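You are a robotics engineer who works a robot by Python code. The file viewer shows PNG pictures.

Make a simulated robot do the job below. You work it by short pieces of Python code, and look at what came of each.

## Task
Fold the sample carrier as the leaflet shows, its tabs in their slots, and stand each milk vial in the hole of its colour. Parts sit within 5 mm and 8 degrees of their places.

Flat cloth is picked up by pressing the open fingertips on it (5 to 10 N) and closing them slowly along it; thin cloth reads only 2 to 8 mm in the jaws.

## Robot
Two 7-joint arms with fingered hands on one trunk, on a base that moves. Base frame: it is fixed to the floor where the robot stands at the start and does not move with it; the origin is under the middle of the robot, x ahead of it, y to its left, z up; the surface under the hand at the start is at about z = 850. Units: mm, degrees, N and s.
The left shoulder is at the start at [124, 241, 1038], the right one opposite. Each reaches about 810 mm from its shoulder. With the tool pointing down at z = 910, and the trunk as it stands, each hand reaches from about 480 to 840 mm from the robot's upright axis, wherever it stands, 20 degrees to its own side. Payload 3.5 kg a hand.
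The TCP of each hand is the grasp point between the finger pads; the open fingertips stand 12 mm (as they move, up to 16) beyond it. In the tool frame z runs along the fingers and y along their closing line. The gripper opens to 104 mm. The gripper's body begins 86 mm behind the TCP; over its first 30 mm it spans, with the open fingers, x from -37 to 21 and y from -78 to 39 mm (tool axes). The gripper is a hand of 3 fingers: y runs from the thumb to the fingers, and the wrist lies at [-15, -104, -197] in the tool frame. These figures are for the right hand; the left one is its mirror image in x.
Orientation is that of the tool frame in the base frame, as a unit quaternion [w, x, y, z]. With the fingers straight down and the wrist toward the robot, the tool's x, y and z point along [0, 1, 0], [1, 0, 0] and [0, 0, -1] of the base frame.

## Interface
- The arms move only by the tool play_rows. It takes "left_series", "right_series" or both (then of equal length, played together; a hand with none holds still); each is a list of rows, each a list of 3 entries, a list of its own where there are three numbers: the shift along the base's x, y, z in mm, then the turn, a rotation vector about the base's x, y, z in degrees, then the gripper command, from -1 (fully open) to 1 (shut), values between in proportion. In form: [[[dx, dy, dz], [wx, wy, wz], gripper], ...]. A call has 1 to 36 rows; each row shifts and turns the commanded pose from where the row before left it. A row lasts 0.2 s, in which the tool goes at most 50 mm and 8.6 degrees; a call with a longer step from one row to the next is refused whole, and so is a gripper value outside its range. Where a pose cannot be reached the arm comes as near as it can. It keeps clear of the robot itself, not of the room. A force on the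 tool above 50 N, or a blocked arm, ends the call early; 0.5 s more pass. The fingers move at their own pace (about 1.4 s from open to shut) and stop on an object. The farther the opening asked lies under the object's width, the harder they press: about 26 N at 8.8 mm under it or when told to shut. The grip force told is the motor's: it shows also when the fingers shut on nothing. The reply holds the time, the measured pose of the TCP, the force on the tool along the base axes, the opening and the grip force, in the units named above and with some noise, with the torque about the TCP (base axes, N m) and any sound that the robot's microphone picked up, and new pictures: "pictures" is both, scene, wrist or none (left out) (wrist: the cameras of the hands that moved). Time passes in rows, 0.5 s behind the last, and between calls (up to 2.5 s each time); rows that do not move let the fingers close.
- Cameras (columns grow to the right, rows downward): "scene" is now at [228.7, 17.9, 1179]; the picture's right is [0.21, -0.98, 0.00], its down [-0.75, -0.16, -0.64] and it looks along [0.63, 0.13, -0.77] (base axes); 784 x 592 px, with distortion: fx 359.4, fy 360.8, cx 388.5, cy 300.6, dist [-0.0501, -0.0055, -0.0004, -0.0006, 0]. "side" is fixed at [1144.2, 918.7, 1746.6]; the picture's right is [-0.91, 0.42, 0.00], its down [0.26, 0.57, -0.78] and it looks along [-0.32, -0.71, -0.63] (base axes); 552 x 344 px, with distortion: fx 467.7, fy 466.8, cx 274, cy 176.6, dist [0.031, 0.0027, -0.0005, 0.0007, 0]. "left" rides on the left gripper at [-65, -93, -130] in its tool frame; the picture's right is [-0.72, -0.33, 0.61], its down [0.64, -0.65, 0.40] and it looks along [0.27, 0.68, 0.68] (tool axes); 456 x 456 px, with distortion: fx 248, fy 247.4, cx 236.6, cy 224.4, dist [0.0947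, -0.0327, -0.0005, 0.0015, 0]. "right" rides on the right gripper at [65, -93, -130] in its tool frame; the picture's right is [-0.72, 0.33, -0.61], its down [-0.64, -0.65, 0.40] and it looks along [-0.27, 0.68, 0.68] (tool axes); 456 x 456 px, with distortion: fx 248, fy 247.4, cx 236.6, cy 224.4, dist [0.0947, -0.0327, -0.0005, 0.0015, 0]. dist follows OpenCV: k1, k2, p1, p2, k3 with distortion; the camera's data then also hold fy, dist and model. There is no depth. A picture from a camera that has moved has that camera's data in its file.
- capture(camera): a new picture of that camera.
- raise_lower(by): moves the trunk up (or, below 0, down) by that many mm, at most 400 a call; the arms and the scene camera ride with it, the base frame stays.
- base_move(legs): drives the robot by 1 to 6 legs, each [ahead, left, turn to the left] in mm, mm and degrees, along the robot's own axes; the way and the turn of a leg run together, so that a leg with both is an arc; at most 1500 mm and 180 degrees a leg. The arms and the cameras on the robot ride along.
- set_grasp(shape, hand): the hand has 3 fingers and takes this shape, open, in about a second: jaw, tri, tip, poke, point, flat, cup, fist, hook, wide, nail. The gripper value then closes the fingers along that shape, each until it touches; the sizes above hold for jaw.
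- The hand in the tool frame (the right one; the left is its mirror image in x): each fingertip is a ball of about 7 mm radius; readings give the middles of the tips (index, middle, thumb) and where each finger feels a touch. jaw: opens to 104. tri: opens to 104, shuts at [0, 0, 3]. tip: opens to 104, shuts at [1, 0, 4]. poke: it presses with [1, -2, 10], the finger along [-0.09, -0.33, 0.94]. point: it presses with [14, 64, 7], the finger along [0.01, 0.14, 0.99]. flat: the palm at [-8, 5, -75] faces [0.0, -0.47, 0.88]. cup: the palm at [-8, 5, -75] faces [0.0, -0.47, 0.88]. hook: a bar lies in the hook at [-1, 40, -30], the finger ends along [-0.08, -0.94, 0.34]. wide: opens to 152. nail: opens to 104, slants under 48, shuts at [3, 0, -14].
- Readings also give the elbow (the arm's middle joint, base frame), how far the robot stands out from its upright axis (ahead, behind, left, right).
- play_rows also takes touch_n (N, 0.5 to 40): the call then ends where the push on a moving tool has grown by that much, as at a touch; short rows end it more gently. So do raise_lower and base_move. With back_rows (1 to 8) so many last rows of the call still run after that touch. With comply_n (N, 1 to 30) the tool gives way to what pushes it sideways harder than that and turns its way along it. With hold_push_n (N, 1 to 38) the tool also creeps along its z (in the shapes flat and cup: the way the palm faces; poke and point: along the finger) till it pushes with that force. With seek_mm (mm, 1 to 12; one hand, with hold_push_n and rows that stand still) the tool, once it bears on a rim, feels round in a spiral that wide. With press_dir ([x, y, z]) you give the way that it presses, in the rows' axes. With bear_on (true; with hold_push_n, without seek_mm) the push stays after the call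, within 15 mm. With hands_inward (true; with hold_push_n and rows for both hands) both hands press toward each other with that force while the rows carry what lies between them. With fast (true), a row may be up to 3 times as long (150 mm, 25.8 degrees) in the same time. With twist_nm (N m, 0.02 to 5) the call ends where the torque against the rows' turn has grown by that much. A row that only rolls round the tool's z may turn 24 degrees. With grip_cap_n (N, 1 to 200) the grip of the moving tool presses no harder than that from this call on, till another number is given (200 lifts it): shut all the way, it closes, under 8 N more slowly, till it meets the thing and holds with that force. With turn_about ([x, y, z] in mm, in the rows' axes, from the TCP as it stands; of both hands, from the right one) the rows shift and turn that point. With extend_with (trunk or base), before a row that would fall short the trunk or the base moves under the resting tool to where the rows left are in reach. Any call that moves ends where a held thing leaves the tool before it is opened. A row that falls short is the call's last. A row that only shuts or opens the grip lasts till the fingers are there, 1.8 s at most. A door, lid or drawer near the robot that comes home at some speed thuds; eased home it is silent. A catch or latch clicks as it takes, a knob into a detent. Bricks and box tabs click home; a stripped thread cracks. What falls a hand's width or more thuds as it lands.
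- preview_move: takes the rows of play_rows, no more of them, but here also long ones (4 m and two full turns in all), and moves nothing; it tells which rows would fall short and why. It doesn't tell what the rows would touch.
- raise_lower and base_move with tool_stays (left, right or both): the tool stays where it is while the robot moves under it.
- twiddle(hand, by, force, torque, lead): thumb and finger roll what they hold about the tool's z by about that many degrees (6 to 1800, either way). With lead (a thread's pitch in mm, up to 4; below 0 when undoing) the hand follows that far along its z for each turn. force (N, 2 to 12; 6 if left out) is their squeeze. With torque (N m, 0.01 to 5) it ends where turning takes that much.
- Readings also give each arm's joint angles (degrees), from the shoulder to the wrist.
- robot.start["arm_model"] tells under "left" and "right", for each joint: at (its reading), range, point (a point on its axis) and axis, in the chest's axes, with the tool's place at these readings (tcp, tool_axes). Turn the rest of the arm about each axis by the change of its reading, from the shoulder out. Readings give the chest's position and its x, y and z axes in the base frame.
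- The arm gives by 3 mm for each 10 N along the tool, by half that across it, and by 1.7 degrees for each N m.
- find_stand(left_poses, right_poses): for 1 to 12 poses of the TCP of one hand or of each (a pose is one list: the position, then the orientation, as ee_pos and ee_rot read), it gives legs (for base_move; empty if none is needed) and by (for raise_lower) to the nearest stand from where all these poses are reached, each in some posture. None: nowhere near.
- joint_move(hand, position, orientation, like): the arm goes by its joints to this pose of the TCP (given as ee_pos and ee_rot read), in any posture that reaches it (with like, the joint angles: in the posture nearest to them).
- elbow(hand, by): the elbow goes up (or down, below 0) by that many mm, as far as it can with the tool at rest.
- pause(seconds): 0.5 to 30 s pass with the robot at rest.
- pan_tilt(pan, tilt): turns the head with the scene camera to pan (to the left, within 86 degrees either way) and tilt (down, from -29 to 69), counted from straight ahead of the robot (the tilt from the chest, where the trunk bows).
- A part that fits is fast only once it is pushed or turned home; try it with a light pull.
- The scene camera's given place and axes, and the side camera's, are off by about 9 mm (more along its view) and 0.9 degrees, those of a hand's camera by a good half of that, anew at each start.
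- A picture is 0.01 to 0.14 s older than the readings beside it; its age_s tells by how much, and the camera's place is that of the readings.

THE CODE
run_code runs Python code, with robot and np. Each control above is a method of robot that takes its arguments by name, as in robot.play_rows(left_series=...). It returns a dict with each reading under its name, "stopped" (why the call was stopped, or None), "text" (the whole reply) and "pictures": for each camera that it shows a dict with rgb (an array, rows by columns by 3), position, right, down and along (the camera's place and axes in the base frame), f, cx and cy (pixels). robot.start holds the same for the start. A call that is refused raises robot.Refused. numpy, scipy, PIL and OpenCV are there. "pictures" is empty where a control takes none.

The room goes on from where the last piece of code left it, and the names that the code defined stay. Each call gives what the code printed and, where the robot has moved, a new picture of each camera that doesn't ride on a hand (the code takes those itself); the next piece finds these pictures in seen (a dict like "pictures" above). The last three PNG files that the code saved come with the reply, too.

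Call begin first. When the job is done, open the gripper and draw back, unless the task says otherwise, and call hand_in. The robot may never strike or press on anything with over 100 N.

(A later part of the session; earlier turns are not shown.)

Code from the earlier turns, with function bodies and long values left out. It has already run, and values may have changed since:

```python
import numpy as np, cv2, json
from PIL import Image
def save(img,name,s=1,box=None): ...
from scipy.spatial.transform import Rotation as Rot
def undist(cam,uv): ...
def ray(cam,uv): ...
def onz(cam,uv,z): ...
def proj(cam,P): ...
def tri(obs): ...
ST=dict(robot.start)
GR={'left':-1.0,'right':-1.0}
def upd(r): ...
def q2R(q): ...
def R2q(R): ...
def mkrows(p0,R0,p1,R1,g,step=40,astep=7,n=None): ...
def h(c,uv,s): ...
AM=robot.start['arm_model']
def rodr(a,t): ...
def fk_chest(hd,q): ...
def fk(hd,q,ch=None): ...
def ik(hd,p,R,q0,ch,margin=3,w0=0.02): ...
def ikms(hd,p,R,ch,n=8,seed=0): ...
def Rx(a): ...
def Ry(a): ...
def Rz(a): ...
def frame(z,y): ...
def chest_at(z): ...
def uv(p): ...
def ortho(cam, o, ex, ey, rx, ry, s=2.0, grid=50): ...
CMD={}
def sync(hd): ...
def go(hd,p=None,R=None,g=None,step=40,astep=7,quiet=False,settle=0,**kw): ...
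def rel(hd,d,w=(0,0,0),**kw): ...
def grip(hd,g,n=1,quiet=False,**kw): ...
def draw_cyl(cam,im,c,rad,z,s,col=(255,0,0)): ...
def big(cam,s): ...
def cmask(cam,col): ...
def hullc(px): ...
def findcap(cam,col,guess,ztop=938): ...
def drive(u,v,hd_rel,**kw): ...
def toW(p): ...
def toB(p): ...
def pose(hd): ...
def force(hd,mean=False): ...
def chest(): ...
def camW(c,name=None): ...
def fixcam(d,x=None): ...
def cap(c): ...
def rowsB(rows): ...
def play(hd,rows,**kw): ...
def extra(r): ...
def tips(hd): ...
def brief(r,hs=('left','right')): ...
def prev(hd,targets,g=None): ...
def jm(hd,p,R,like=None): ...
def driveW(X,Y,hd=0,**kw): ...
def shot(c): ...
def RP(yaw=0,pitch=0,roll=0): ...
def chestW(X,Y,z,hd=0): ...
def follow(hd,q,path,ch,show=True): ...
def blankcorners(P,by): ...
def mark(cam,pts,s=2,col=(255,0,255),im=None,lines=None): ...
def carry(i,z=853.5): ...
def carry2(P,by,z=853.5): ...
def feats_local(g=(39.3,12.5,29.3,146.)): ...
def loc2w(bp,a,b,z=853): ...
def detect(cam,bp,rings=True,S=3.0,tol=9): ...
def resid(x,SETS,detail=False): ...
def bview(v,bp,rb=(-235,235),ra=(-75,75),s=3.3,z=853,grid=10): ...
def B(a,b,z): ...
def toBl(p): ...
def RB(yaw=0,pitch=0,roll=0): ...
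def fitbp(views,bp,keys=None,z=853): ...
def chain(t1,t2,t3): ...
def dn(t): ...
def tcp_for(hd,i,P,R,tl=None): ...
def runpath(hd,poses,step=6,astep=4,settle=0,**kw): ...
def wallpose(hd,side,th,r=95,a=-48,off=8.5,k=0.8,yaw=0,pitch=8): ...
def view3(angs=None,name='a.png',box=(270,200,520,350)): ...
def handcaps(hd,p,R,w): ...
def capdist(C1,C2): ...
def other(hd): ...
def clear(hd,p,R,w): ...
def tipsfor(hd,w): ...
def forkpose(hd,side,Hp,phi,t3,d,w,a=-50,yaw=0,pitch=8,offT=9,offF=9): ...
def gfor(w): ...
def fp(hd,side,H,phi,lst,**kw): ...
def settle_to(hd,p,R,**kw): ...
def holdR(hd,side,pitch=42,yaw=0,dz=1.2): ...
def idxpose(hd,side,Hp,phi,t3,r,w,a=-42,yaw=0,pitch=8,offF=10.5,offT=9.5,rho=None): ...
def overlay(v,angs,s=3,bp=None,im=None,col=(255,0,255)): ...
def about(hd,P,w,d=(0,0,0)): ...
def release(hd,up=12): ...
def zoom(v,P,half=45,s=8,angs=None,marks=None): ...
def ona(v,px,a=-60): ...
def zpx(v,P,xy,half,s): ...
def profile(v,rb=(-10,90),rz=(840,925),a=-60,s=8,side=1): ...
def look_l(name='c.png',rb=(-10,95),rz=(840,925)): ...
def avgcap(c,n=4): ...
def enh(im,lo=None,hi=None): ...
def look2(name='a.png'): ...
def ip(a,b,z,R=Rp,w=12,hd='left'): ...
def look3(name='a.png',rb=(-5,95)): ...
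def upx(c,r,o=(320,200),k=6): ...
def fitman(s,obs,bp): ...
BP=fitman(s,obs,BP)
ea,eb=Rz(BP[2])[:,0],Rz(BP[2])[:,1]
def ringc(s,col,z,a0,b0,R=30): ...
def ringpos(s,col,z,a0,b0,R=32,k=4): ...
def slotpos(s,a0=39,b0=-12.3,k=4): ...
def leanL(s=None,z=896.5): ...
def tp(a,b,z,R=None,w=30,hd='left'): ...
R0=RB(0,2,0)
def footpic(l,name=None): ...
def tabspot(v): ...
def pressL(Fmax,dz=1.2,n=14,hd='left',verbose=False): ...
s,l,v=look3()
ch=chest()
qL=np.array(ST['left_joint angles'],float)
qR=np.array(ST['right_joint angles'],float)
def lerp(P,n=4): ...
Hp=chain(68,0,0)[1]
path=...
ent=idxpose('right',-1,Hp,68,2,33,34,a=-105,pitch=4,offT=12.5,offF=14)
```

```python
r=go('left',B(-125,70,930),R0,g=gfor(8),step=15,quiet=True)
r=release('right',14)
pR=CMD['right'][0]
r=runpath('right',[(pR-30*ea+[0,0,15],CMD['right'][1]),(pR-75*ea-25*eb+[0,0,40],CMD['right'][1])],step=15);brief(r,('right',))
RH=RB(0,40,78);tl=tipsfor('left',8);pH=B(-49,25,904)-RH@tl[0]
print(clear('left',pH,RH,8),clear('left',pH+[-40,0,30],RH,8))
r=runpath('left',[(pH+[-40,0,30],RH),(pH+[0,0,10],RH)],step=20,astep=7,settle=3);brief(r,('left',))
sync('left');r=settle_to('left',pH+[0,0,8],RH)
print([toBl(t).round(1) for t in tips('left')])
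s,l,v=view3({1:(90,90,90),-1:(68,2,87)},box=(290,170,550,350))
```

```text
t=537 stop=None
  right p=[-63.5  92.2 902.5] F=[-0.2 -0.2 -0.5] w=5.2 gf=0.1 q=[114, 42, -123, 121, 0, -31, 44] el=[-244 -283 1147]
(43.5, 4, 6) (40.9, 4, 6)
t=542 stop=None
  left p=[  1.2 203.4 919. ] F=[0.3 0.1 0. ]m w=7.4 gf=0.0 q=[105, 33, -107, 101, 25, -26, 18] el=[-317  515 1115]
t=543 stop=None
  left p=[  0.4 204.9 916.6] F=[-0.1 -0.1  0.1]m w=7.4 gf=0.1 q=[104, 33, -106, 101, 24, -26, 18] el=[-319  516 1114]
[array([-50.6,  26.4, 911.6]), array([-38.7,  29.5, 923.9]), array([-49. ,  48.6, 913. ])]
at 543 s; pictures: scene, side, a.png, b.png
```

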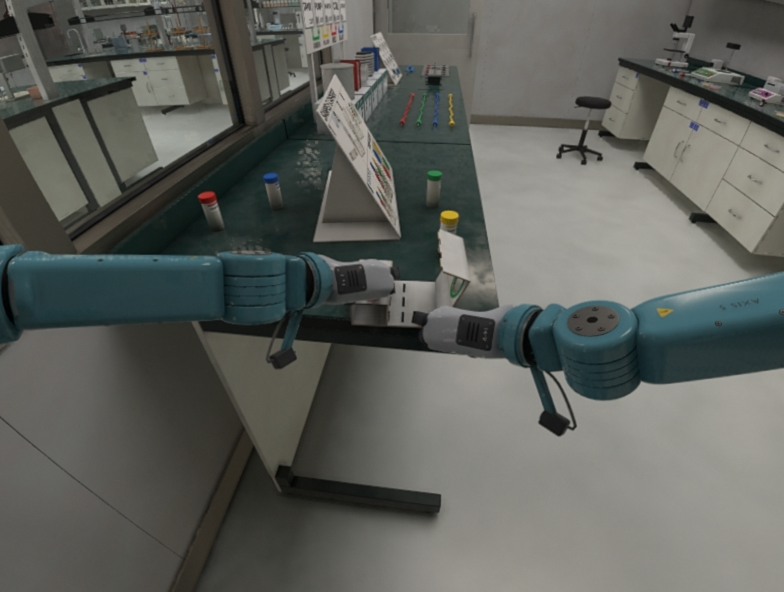

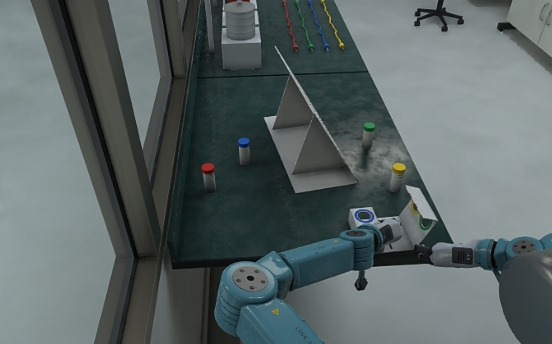

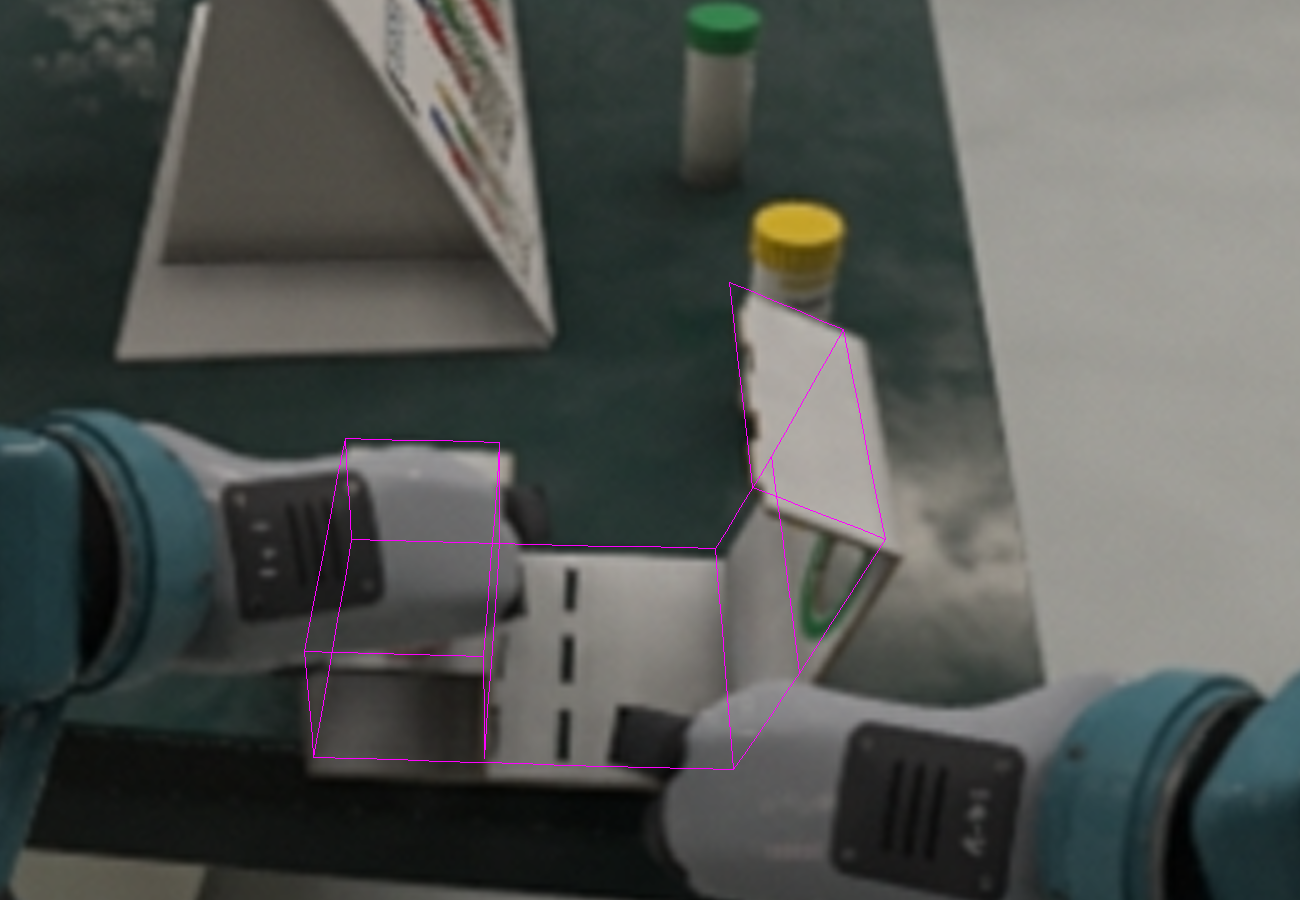

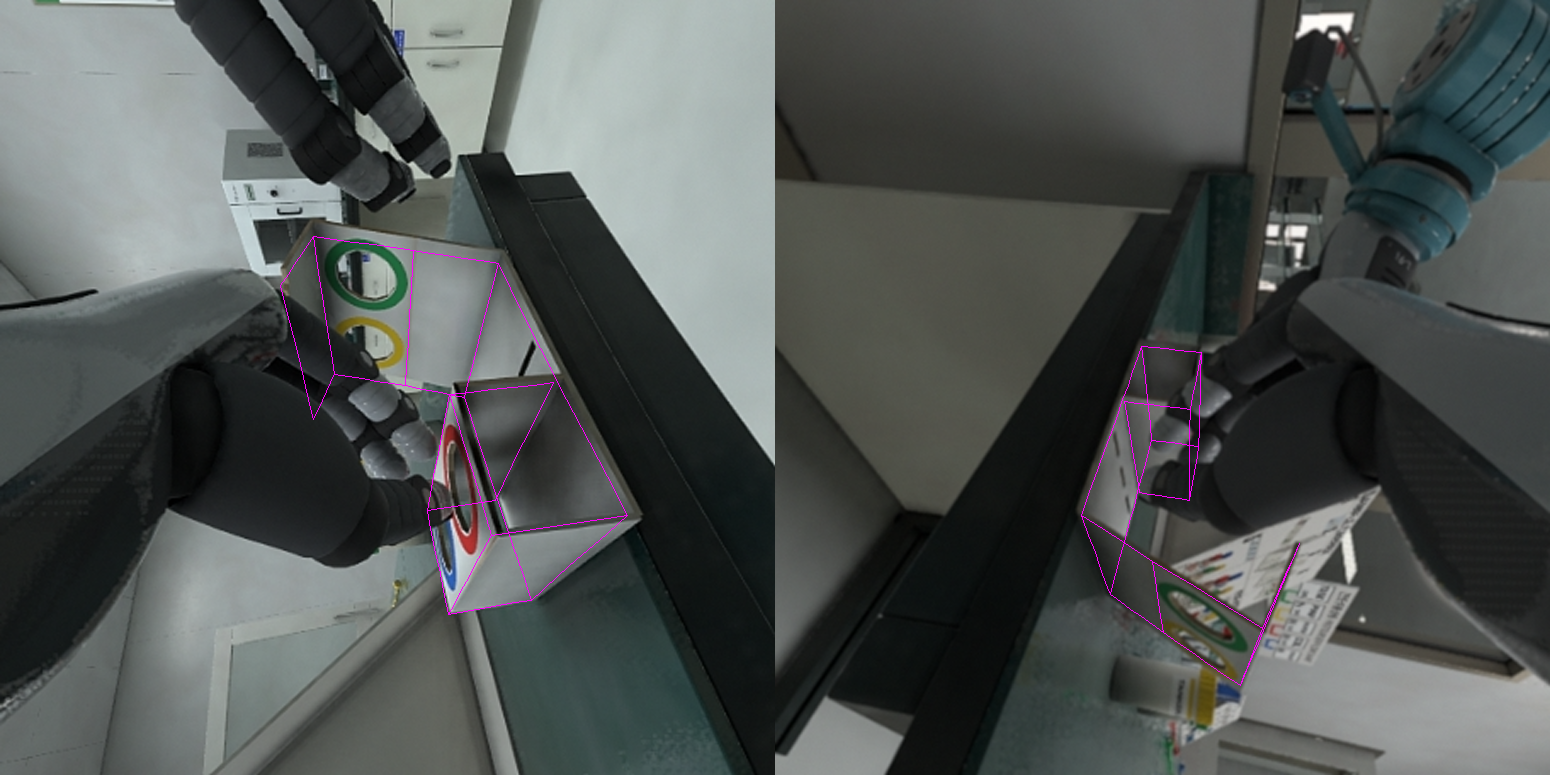

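```python
def fitslots(s=None,side=-1,As=(-39,0,39)):
    global BP,ea,eb
    s=s or avgcap('scene',3)
    for it in range(2):
        P=np.array([B(*slotpos(s,a,side*12.3),853)[:2] for a in As])
        d=P[-1]-P[0];yaw=np.degrees(np.arctan2(d[1],d[0]))
        c=P.mean(0)-(Rz(yaw)@[np.mean(As),side*12.3,0])[:2]
        BP=np.array([c[0],c[1],yaw]);ea,eb=Rz(BP[2])[:,0],Rz(BP[2])[:,1]
    print('BP',BP.round(1),'span',np.linalg.norm(d).round(1))
fitslots()
RH=RB(0,40,78);pH=B(-48,25,904)-RH@tipsfor('left',8)[0]
r=settle_to('left',pH+[0,0,6],RH)
r=rel('left',[0,0,-12],step=1.5,touch_n=2.5)
r=grip('left',GR['left'],n=10,hold_push_n=15,press_dir=[0,0,-1],bear_on=True)
print([toBl(t).round(1) for t in tips('left')])
fitslots()
s,l,v=view3({1:(90,90,90),-1:(68,2,87)},box=(290,170,550,350))
```

```text
BP [ 46.1 169.2   3.9] span 78.2
t=544 stop=None
  left p=[ -5.4 201.2 915.2] F=[ 0.1 -0.2  0.1]m w=7.4 gf=0.1 q=[103, 34, -106, 103, 23, -26, 18] el=[-321  518 1111]
t=546 stop=stopped in row 5 (left hand): the force on the tool changed by as much as was asked; the commanded pose now lies on the row's line, as far along as the tool got
  left p=[ -5.6 201.2 909.8] F=[-0.4 -0.3  0.8] w=7.4 gf=0.1 q=[102, 34, -106, 102, 23, -26, 17] el=[-320  518 1105]
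     touch [[0.1, 187.7, 896.2], None, [-1.2, 215.1, 897.9]]
t=548 stop=None
  left p=[ -5.9 200.7 909.9] F=[-0.6 -0.2 12.9]m w=7.2 gf=0.0 q=[101, 34, -104, 102, 21, -26, 18] el=[-320  519 1099]
     touch [[-0.1, 188.1, 897.9], None, [-1.8, 213.3, 898.2]]
  # left_still pressing with: 15
[array([-48.7,  24.4, 905.6]), array([-37.6,  26.8, 917.5]), array([-48.2,  44.3, 906.6])]
BP [ 47.5 170.5   6.2] span 83.4
at 548 s; pictures: scene, side, a.png, b.png
```

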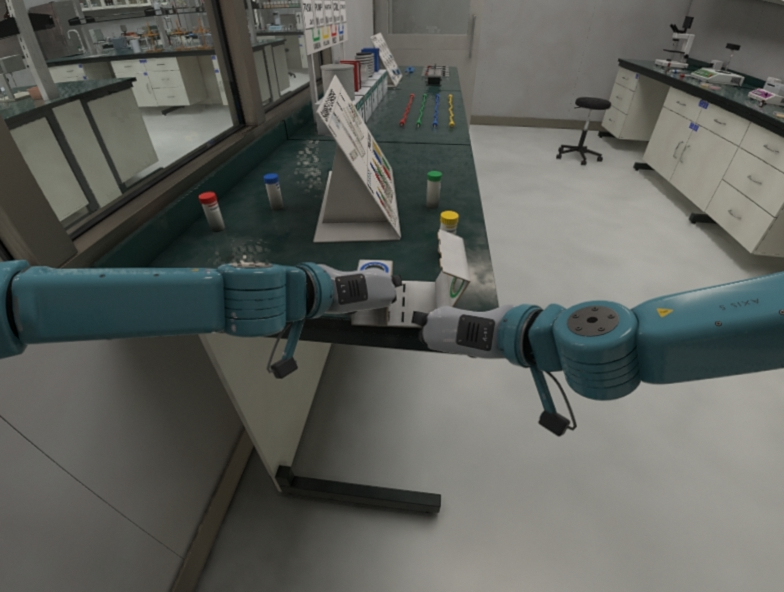

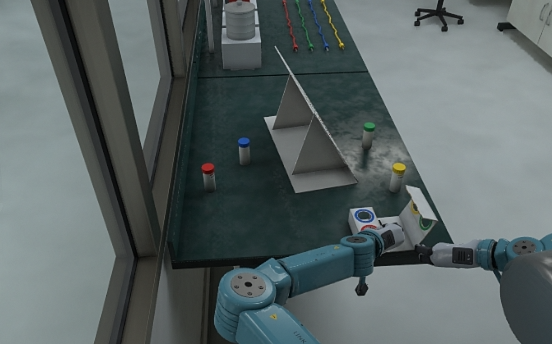

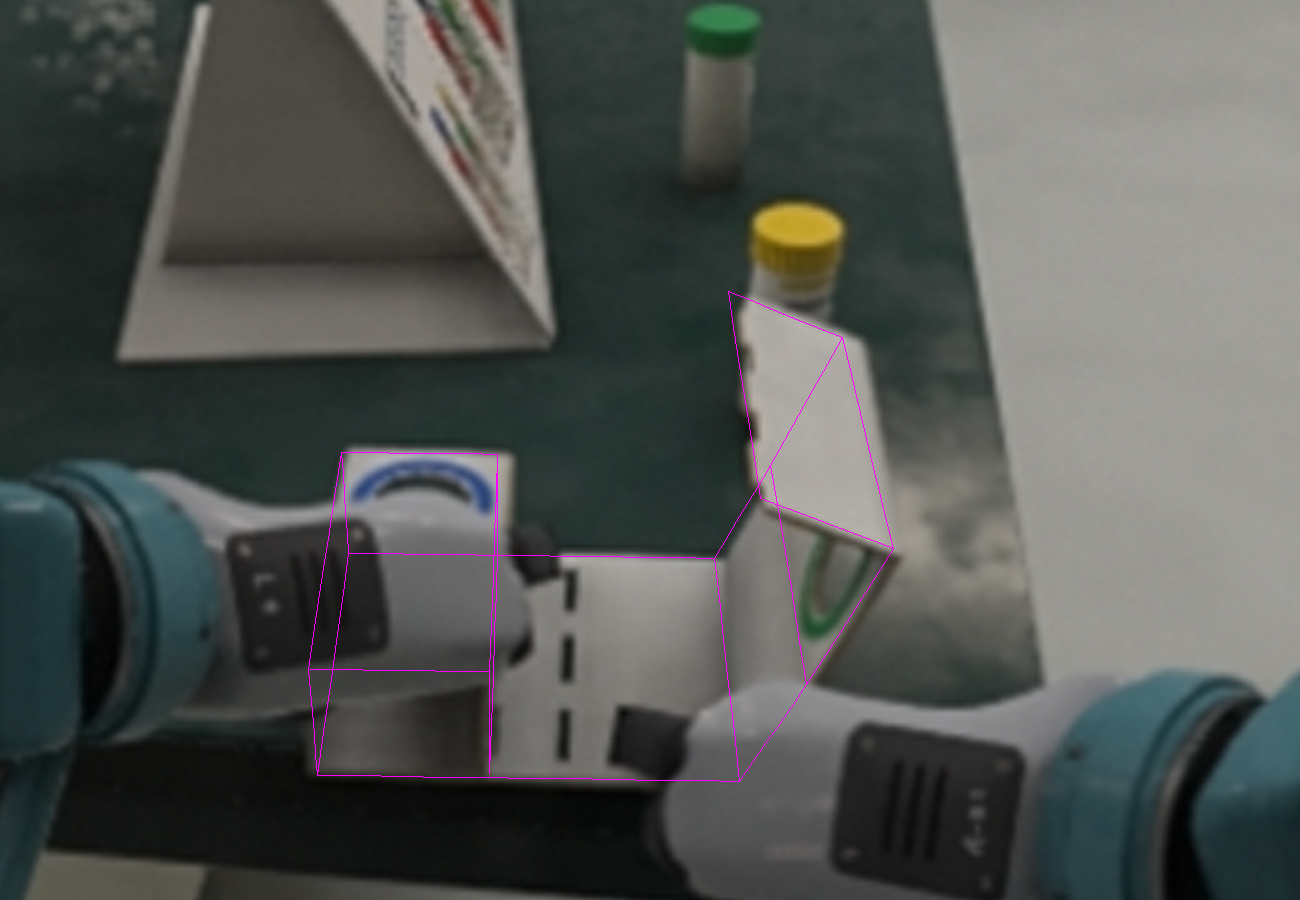

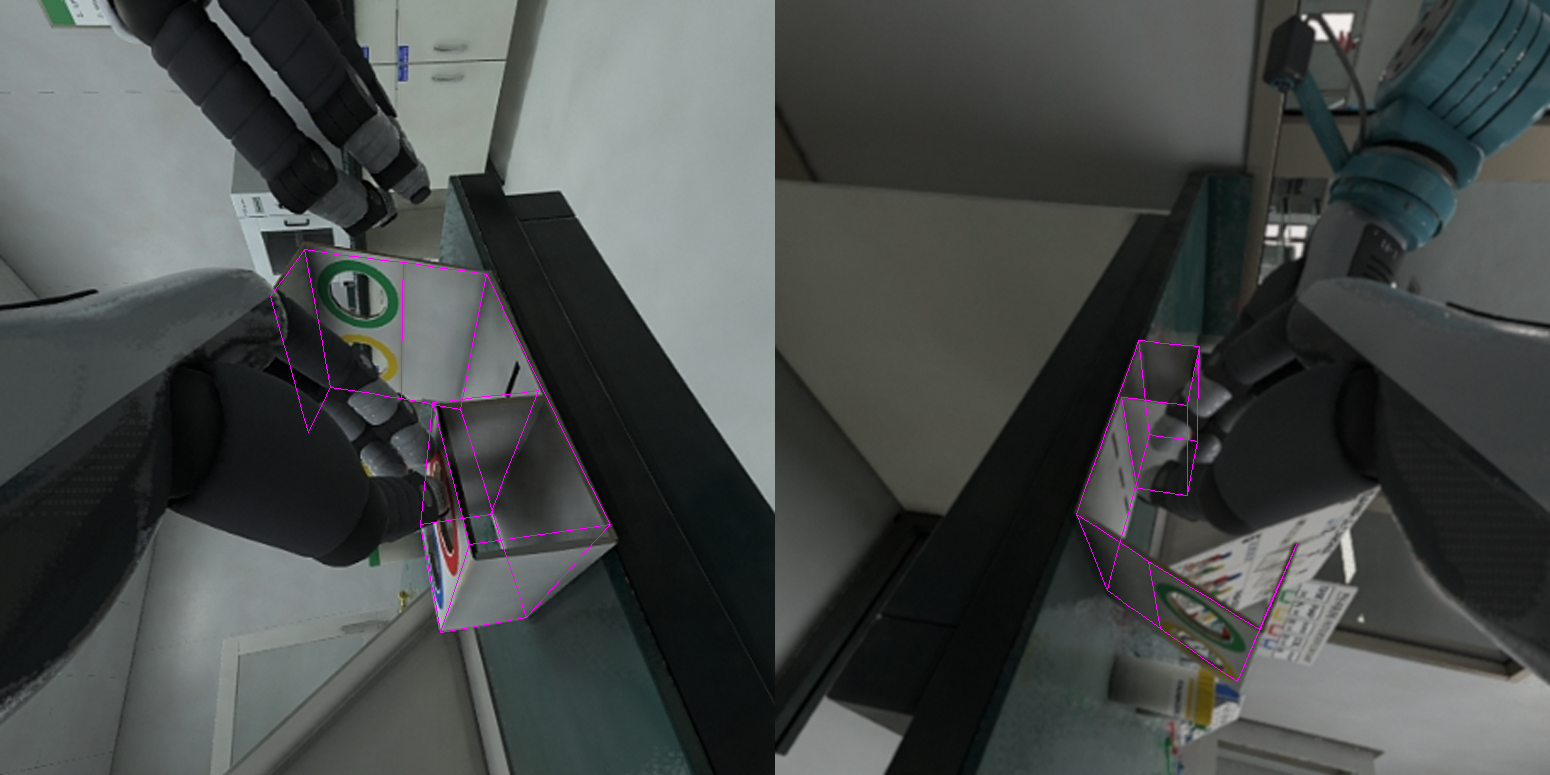

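```python
BP=np.array([47.4,169.3,3.9]);ea,eb=Rz(BP[2])[:,0],Rz(BP[2])[:,1]
Hp=chain(68,0,0)[1]
ent=idxpose('right',-1,Hp,68,2,33,34,a=-100,pitch=4,offT=12.5,offF=14)
mid=(ent[0]+[-30,-10,20],RB(0,10,0))
P=lerp([CMD['right'],mid,ent],6)
print([clear('right',p,R,34)[0] for p,R in P])
prev('right',[mid,ent])
r=runpath('right',[(mid[0],mid[1],gfor(34)),ent],step=20,astep=7,settle=2);brief(r,('right',))
sync('right');r=settle_to('right',*ent)
s,l,v=view3({1:(90,90,90),-1:(68,2,87)},box=(290,170,550,350))
```

```text
t3 2 rho -60 thumb d 8 off 12 a -103 toflap 13 mid(22,27) (40.3, 10, 10)
[39.0, 46.6, 55.4, 64.9, 75.1, 86.3, 88.3, 90.5, 76.2, 60.2, 47.7, 40.3]
every row is in reach
t=554 stop=None
  right p=[-50.2  68.2 900.9] F=[-0.1 -0.1 -0. ]m w=31.6 gf=0.1 q=[41, 7, -67, 90, -76, -100, 145] el=[-351 -131  851]
  # left_still pressing with: 15
t=555 stop=None
  right p=[-52.2  69.2 902.4] F=[0.2 0.1 0. ]m w=31.6 gf=0.0 q=[41, 7, -66, 90, -77, -100, 145] el=[-352 -127  853]
  # left_still pressing with: 15
at 555 s; pictures: scene, side, a.png, b.png
```

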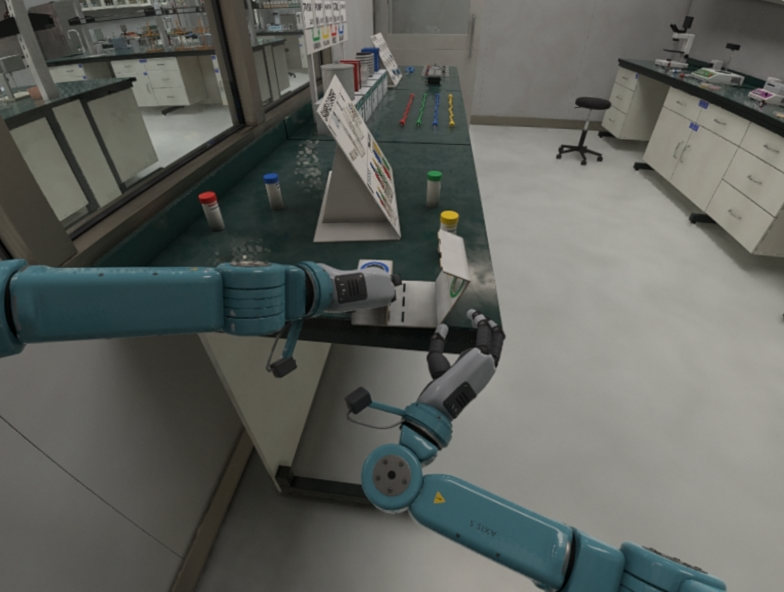

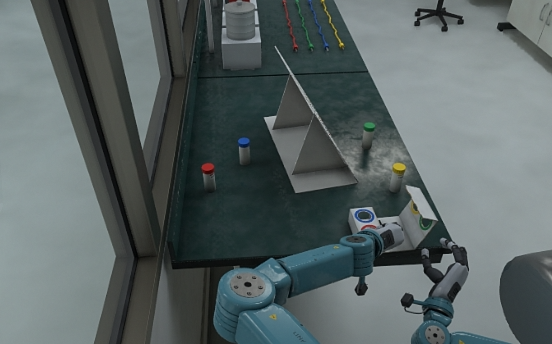

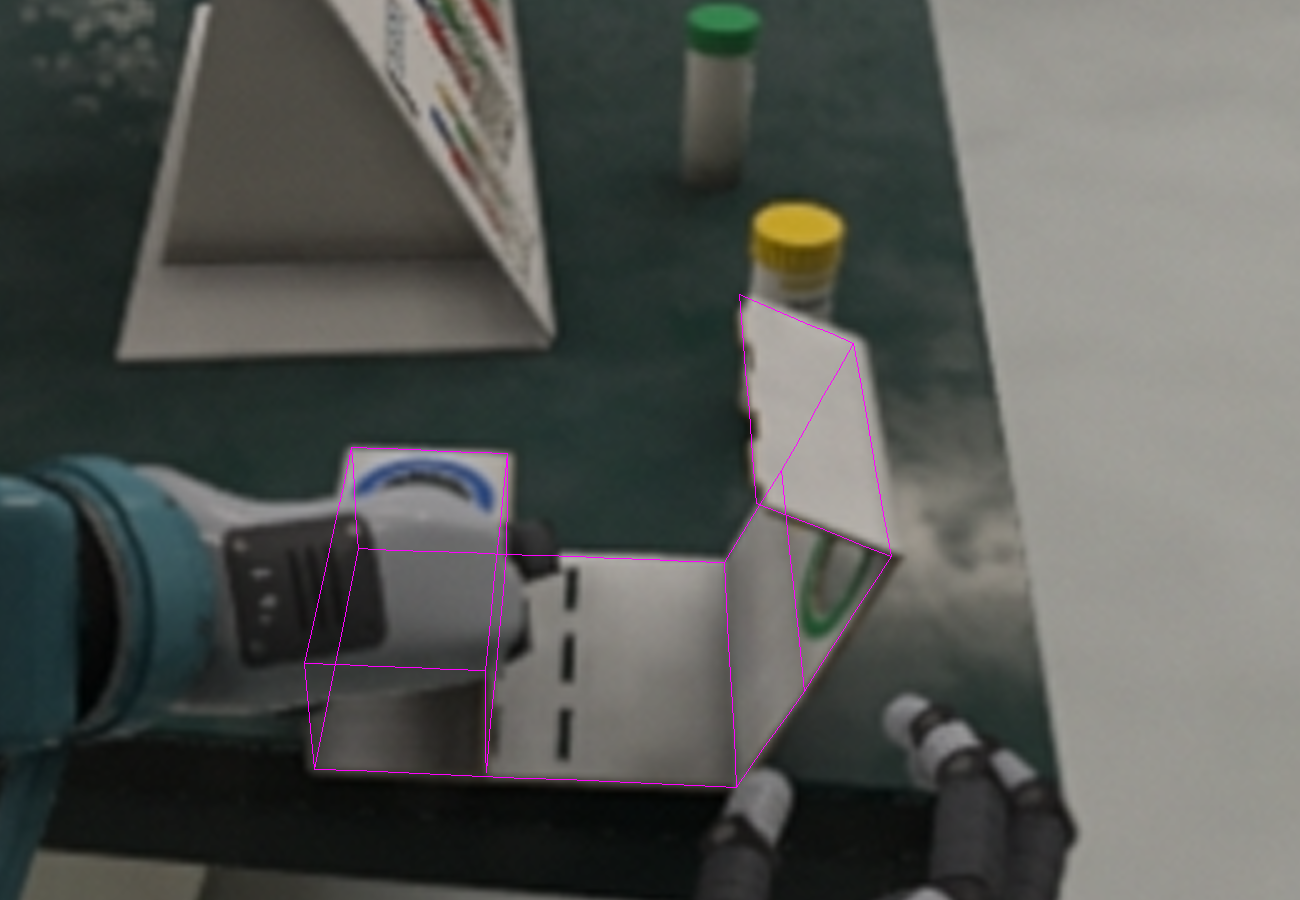

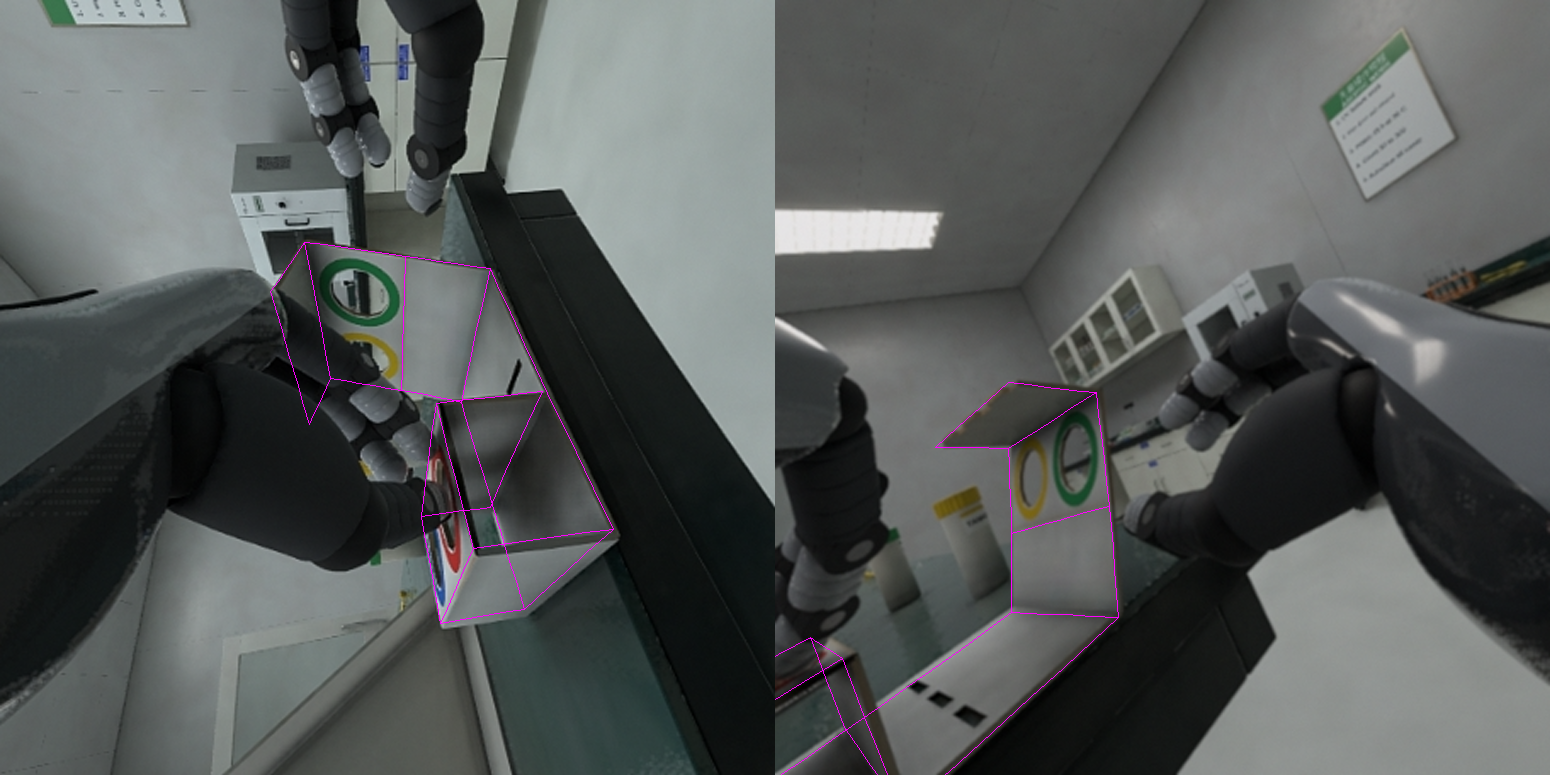

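```python
print([toBl(t).round(1) for t in tips('right')],np.array(ST['right_fingertips']))
path=[idxpose('right',-1,Hp,68,t2,r_,34,a=-47,pitch=4,offT=9) for t2,r_ in((5,38),(20,40),(35,41),(50,43),(65,45),(80,47),(92,48),(100,49),(105,49.5))]
for b in(-44,-34,-25,-22): print(b,clear('right',B(-53,b,897),RB(0,2,0),0),clear('right',B(-53,b,897),RB(10,2,0),0))
e2=idxpose('right',-1,Hp,68,2,33,34,a=-47,pitch=4,offT=12.5,offF=14)
r=go('right',*e2,step=7,settle=2,touch_n=2.5)
print([toBl(t).round(1) for t in tips('right')])
s,l,v=view3({1:(90,90,90),-1:(68,2,87)},box=(290,170,550,350))
```

```text
[array([-100.6, -109.5,  918.9]), array([-102.1, -119.5,  904.6]), array([-104.3,  -72.1,  890.1])] [[  6.5  22.6   4.4]
 [-11.   24.1   4. ]
 [ -0.1 -24.3   2.7]]
t3 5 rho -48 thumb d 7 off 9 a -51 toflap 9 mid(30,25) (43.8, 10, 10)
t3 20 rho -35 thumb d 7 off 9 a -51 toflap 11 mid(31,25) (55.0, 10, 10)
t3 35 rho -22 thumb d 9 off 9 a -51 toflap 12 mid(32,25) (67.0, 2, 4)
t3 50 rho -8 thumb d 10 off 9 a -51 toflap 14 mid(33,24) (61.6, 4, 4)
t3 65 rho 5 thumb d 12 off 9 a -51 toflap 15 mid(35,24) (46.5, 4, 4)
t3 80 rho 18 thumb d 15 off 9 a -51 toflap 16 mid(36,24) (30.9, 4, 4)
t3 92 rho 24 thumb d 20 off 9 a -51 toflap 20 mid(36,23) (21.3, 4, 4)
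t3 100 rho 28 thumb d 25 off 9 a -51 toflap 23 mid(36,22) (16.3, 4, 4)
t3 105 rho 29 thumb d 29 off 9 a -51 toflap 25 mid(36,21) (14.6, 4, 4)
-44 (20.8, 4, 4) (27.0, 4, 4)
-34 (11.3, 4, 4) (17.4, 4, 4)
-25 (3.2, 4, 4) (9.0, 3, 4)
-22 (0.6, 4, 4) (6.2, 3, 4)
t3 2 rho -60 thumb d 8 off 12 a -50 toflap 13 mid(22,27) (30.3, 10, 7)
t=558 stop=None
  right p=[  2.1  71.2 902.2] F=[ 0.2 -0.1 -0.3]m w=31.6 gf=0.0 q=[46, 4, -62, 79, -73, -94, 150] el=[-330 -107  863]
  # left_still pressing with: 15
[array([ -46.3, -111.2,  918.7]), array([ -47.7, -121.2,  904.4]), array([-50. , -73.8, 889.9])]
at 558 s; pictures: scene, side, a.png, b.png
```

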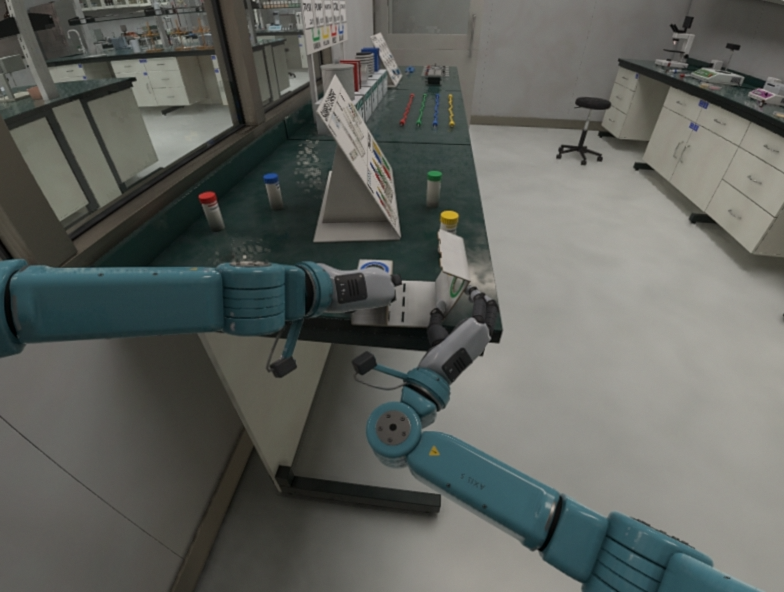

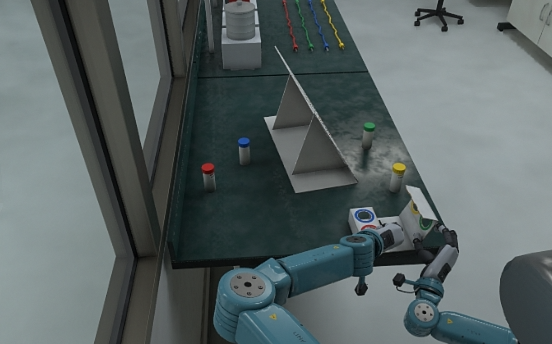

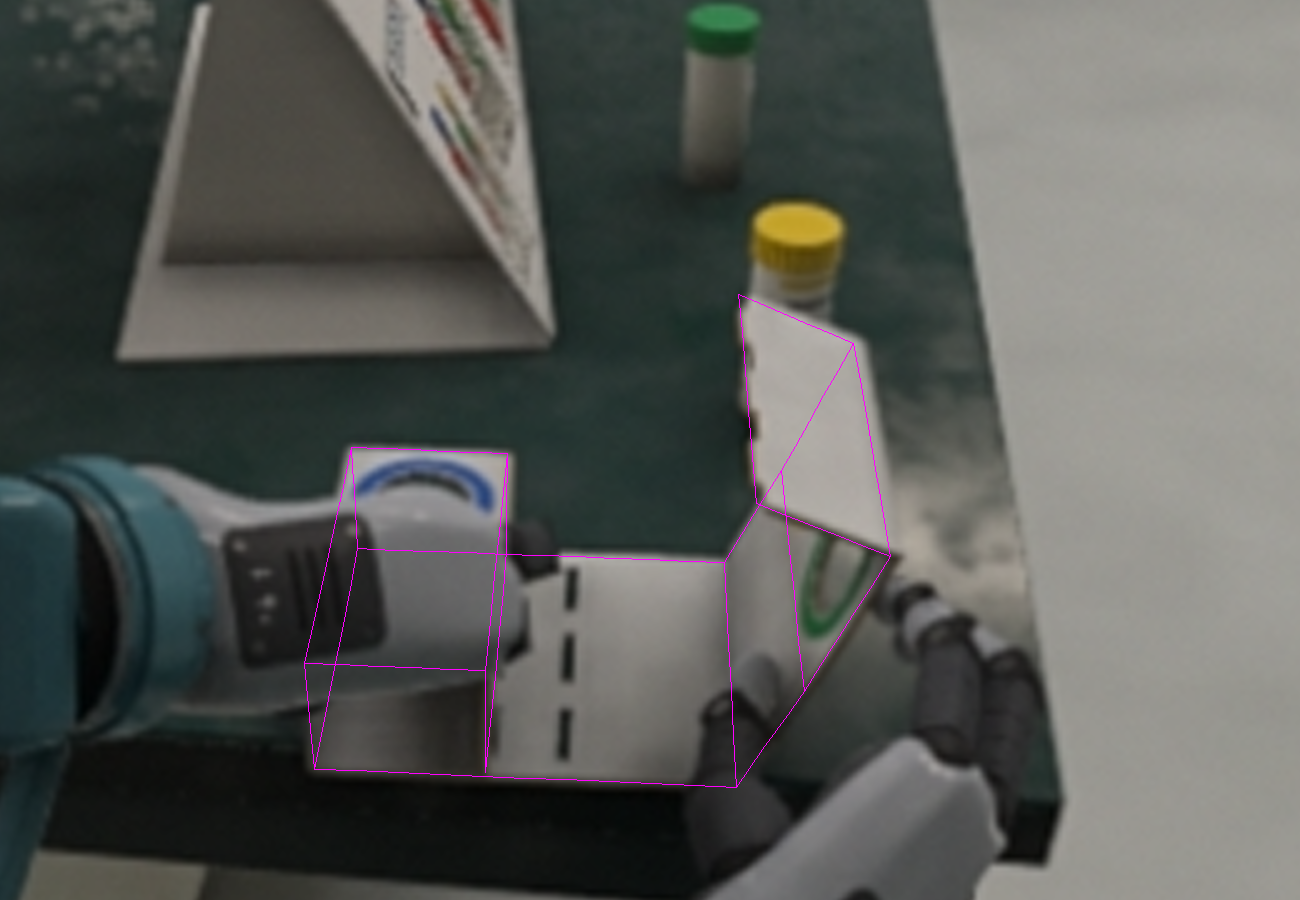

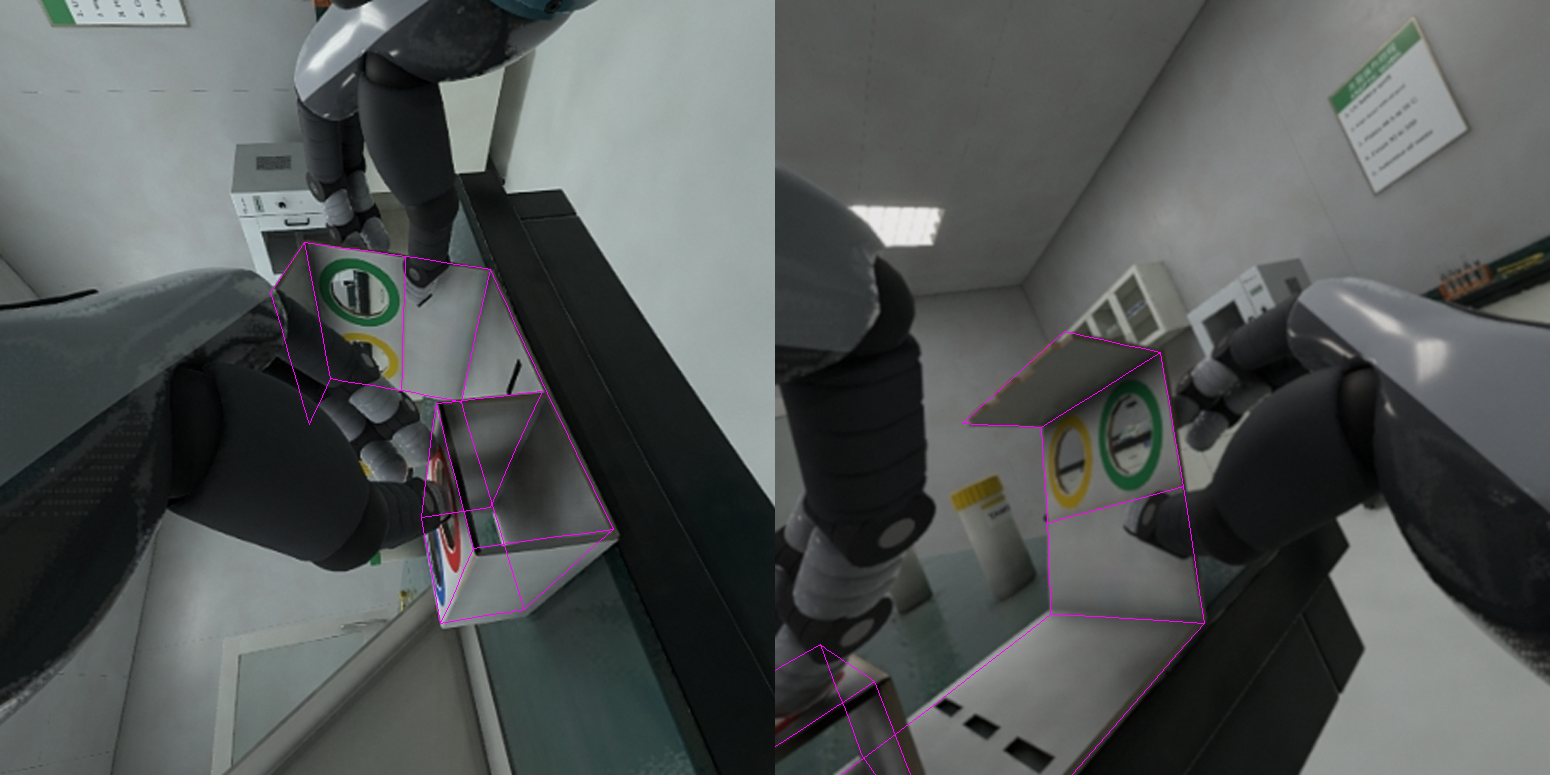

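```python
for k in (slice(0,2),slice(2,5)):
    r=runpath('right',path[k],step=3,astep=3,settle=2);brief(r,('right',))
    if r['stopped']: break
s,l,v=view3({1:(90,90,90),-1:(68,65,87)},box=(290,170,550,350))
```

```text
t=561 stop=None
  right p=[  0.8  76.1 909.2] F=[ 0.7 -0.2 -0.9]m w=33.8 gf=0.0 q=[48, 11, -70, 81, -79, -90, 135] el=[-319 -141  873]
     touch [[7.2, 72.6, 933.3], None, [2.2, 84.4, 885.7]]
  # left_still pressing with: 15
t=565 stop=None
  right p=[ -1.2  94.1 910.2] F=[1.  1.1 1.5]m w=32.8 gf=0.2 q=[54, 22, -80, 87, -83, -77, 108] el=[-298 -192  896]
     touch [[3.7, 106.0, 929.8], None, [-7.4, 88.4, 883.3]]
  # left_still pressing with: 15
at 565 s; pictures: scene, side, a.png, b.png
```

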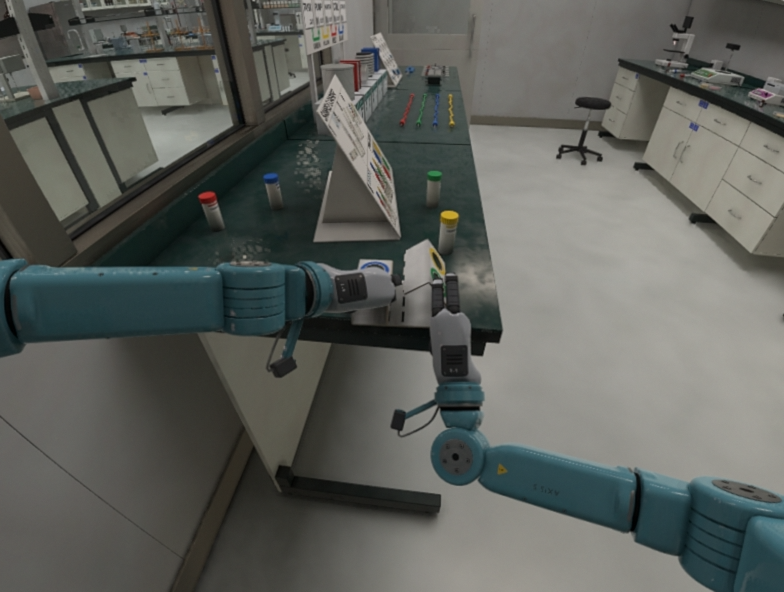

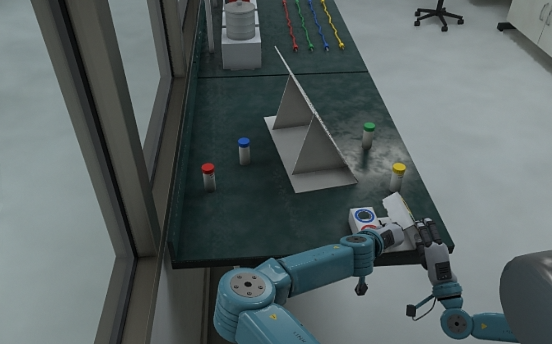

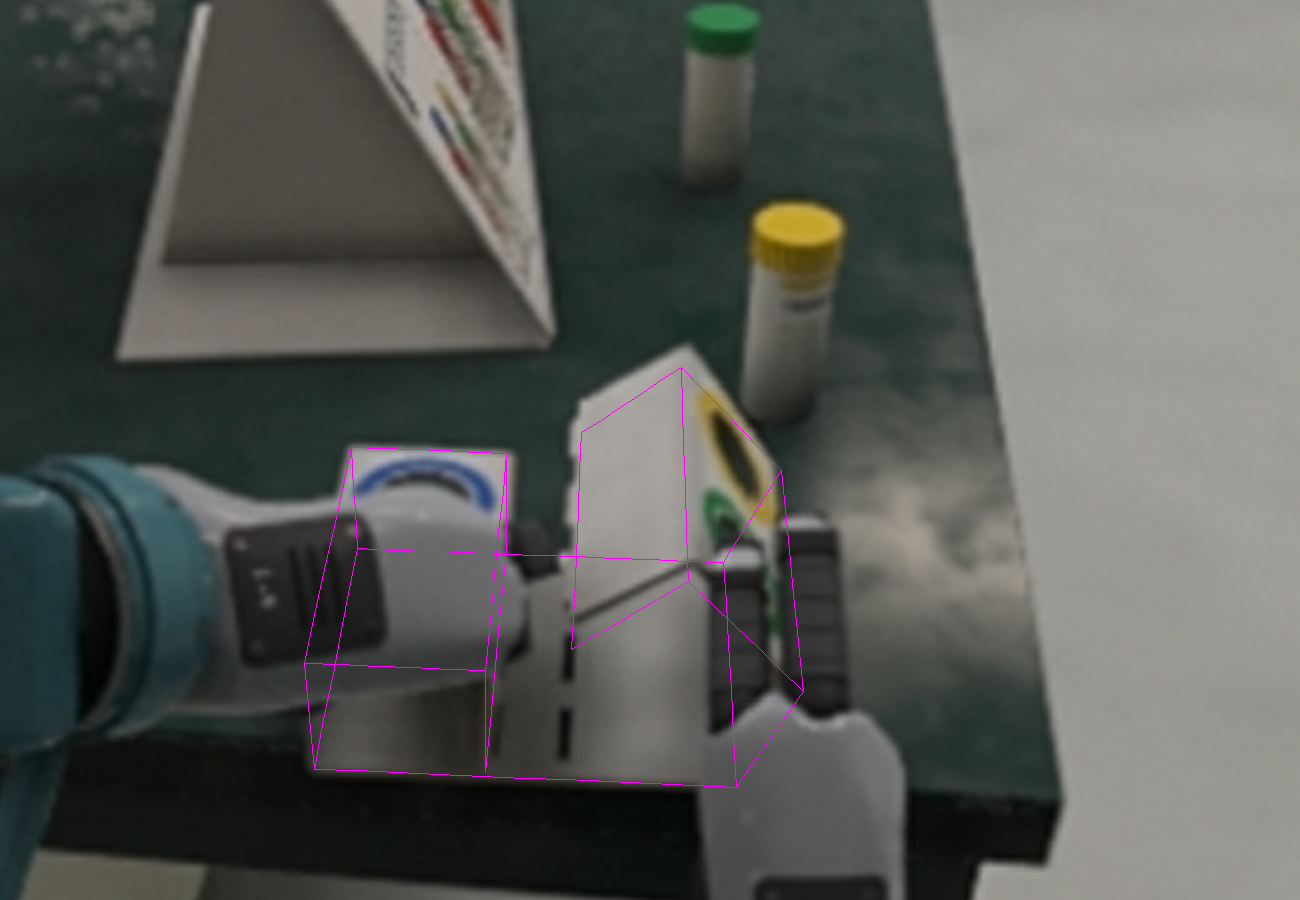

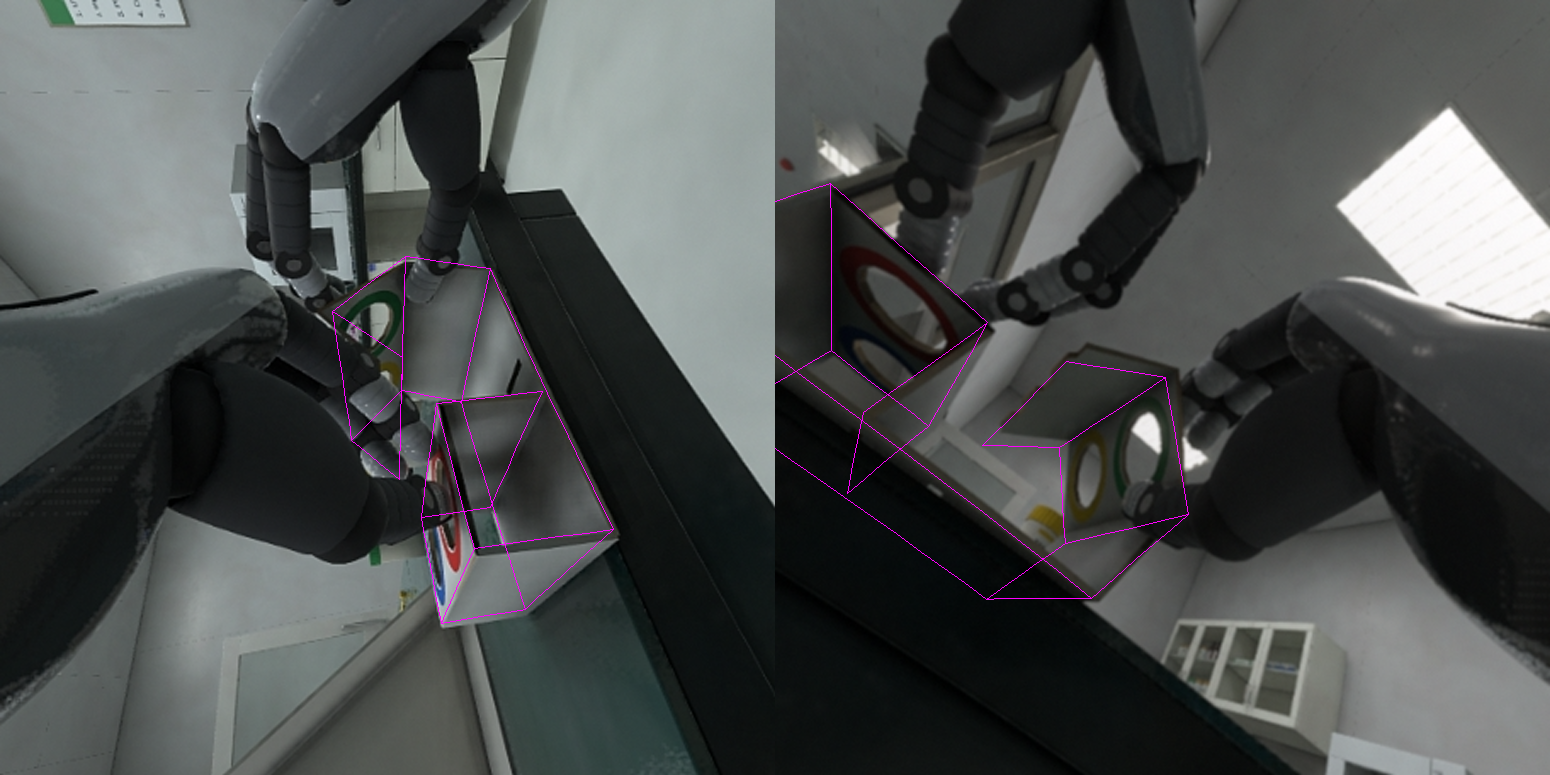

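```python
def lookR(name='a.png',rb=(-90,25)):
    s=avgcap('scene',3);v=avgcap('right',3);l=avgcap('left',3)
    S=enh(cv2.resize(s['rgb'][255:335,385:450],None,fx=8,fy=8,interpolation=cv2.INTER_CUBIC),20,190)
    P=enh(profile(v,rb,(838,925),s=7),0,170)
    L=enh(ortho(l,B(-60,0,0),-eb,[0,0,1],(-5,60),(838,925),s=7,grid=0),10,170)
    H=S.shape[0]
    pad=lambda im:np.vstack([im,np.zeros((H-im.shape[0],im.shape[1],3),np.uint8)])
    Image.fromarray(np.hstack([pad(P),S,pad(L)])).save(name)
    return s,l,v
r=runpath('right',path[5:8],step=3,astep=3,settle=3);brief(r,('right',))
print([toBl(t).round(1) for t in tips('right')])
s,l,v=lookR()
```

```text
t=568 stop=None
  right p=[ -0.9 108.6 896.3] F=[-0.6  0.7  3. ]m w=32.2 gf=0.1 q=[58, 26, -85, 89, -82, -66, 92] el=[-290 -217  915]
     touch [[3.0, 127.5, 909.4], None, [-6.0, 91.0, 872.3]]
  # left_still pressing with: 15
[array([-47.1, -41.5, 915.1]), array([-47.1, -57. , 921.1]), array([-52. , -64.2, 878.2])]
at 568 s; pictures: scene, side, a.png
```

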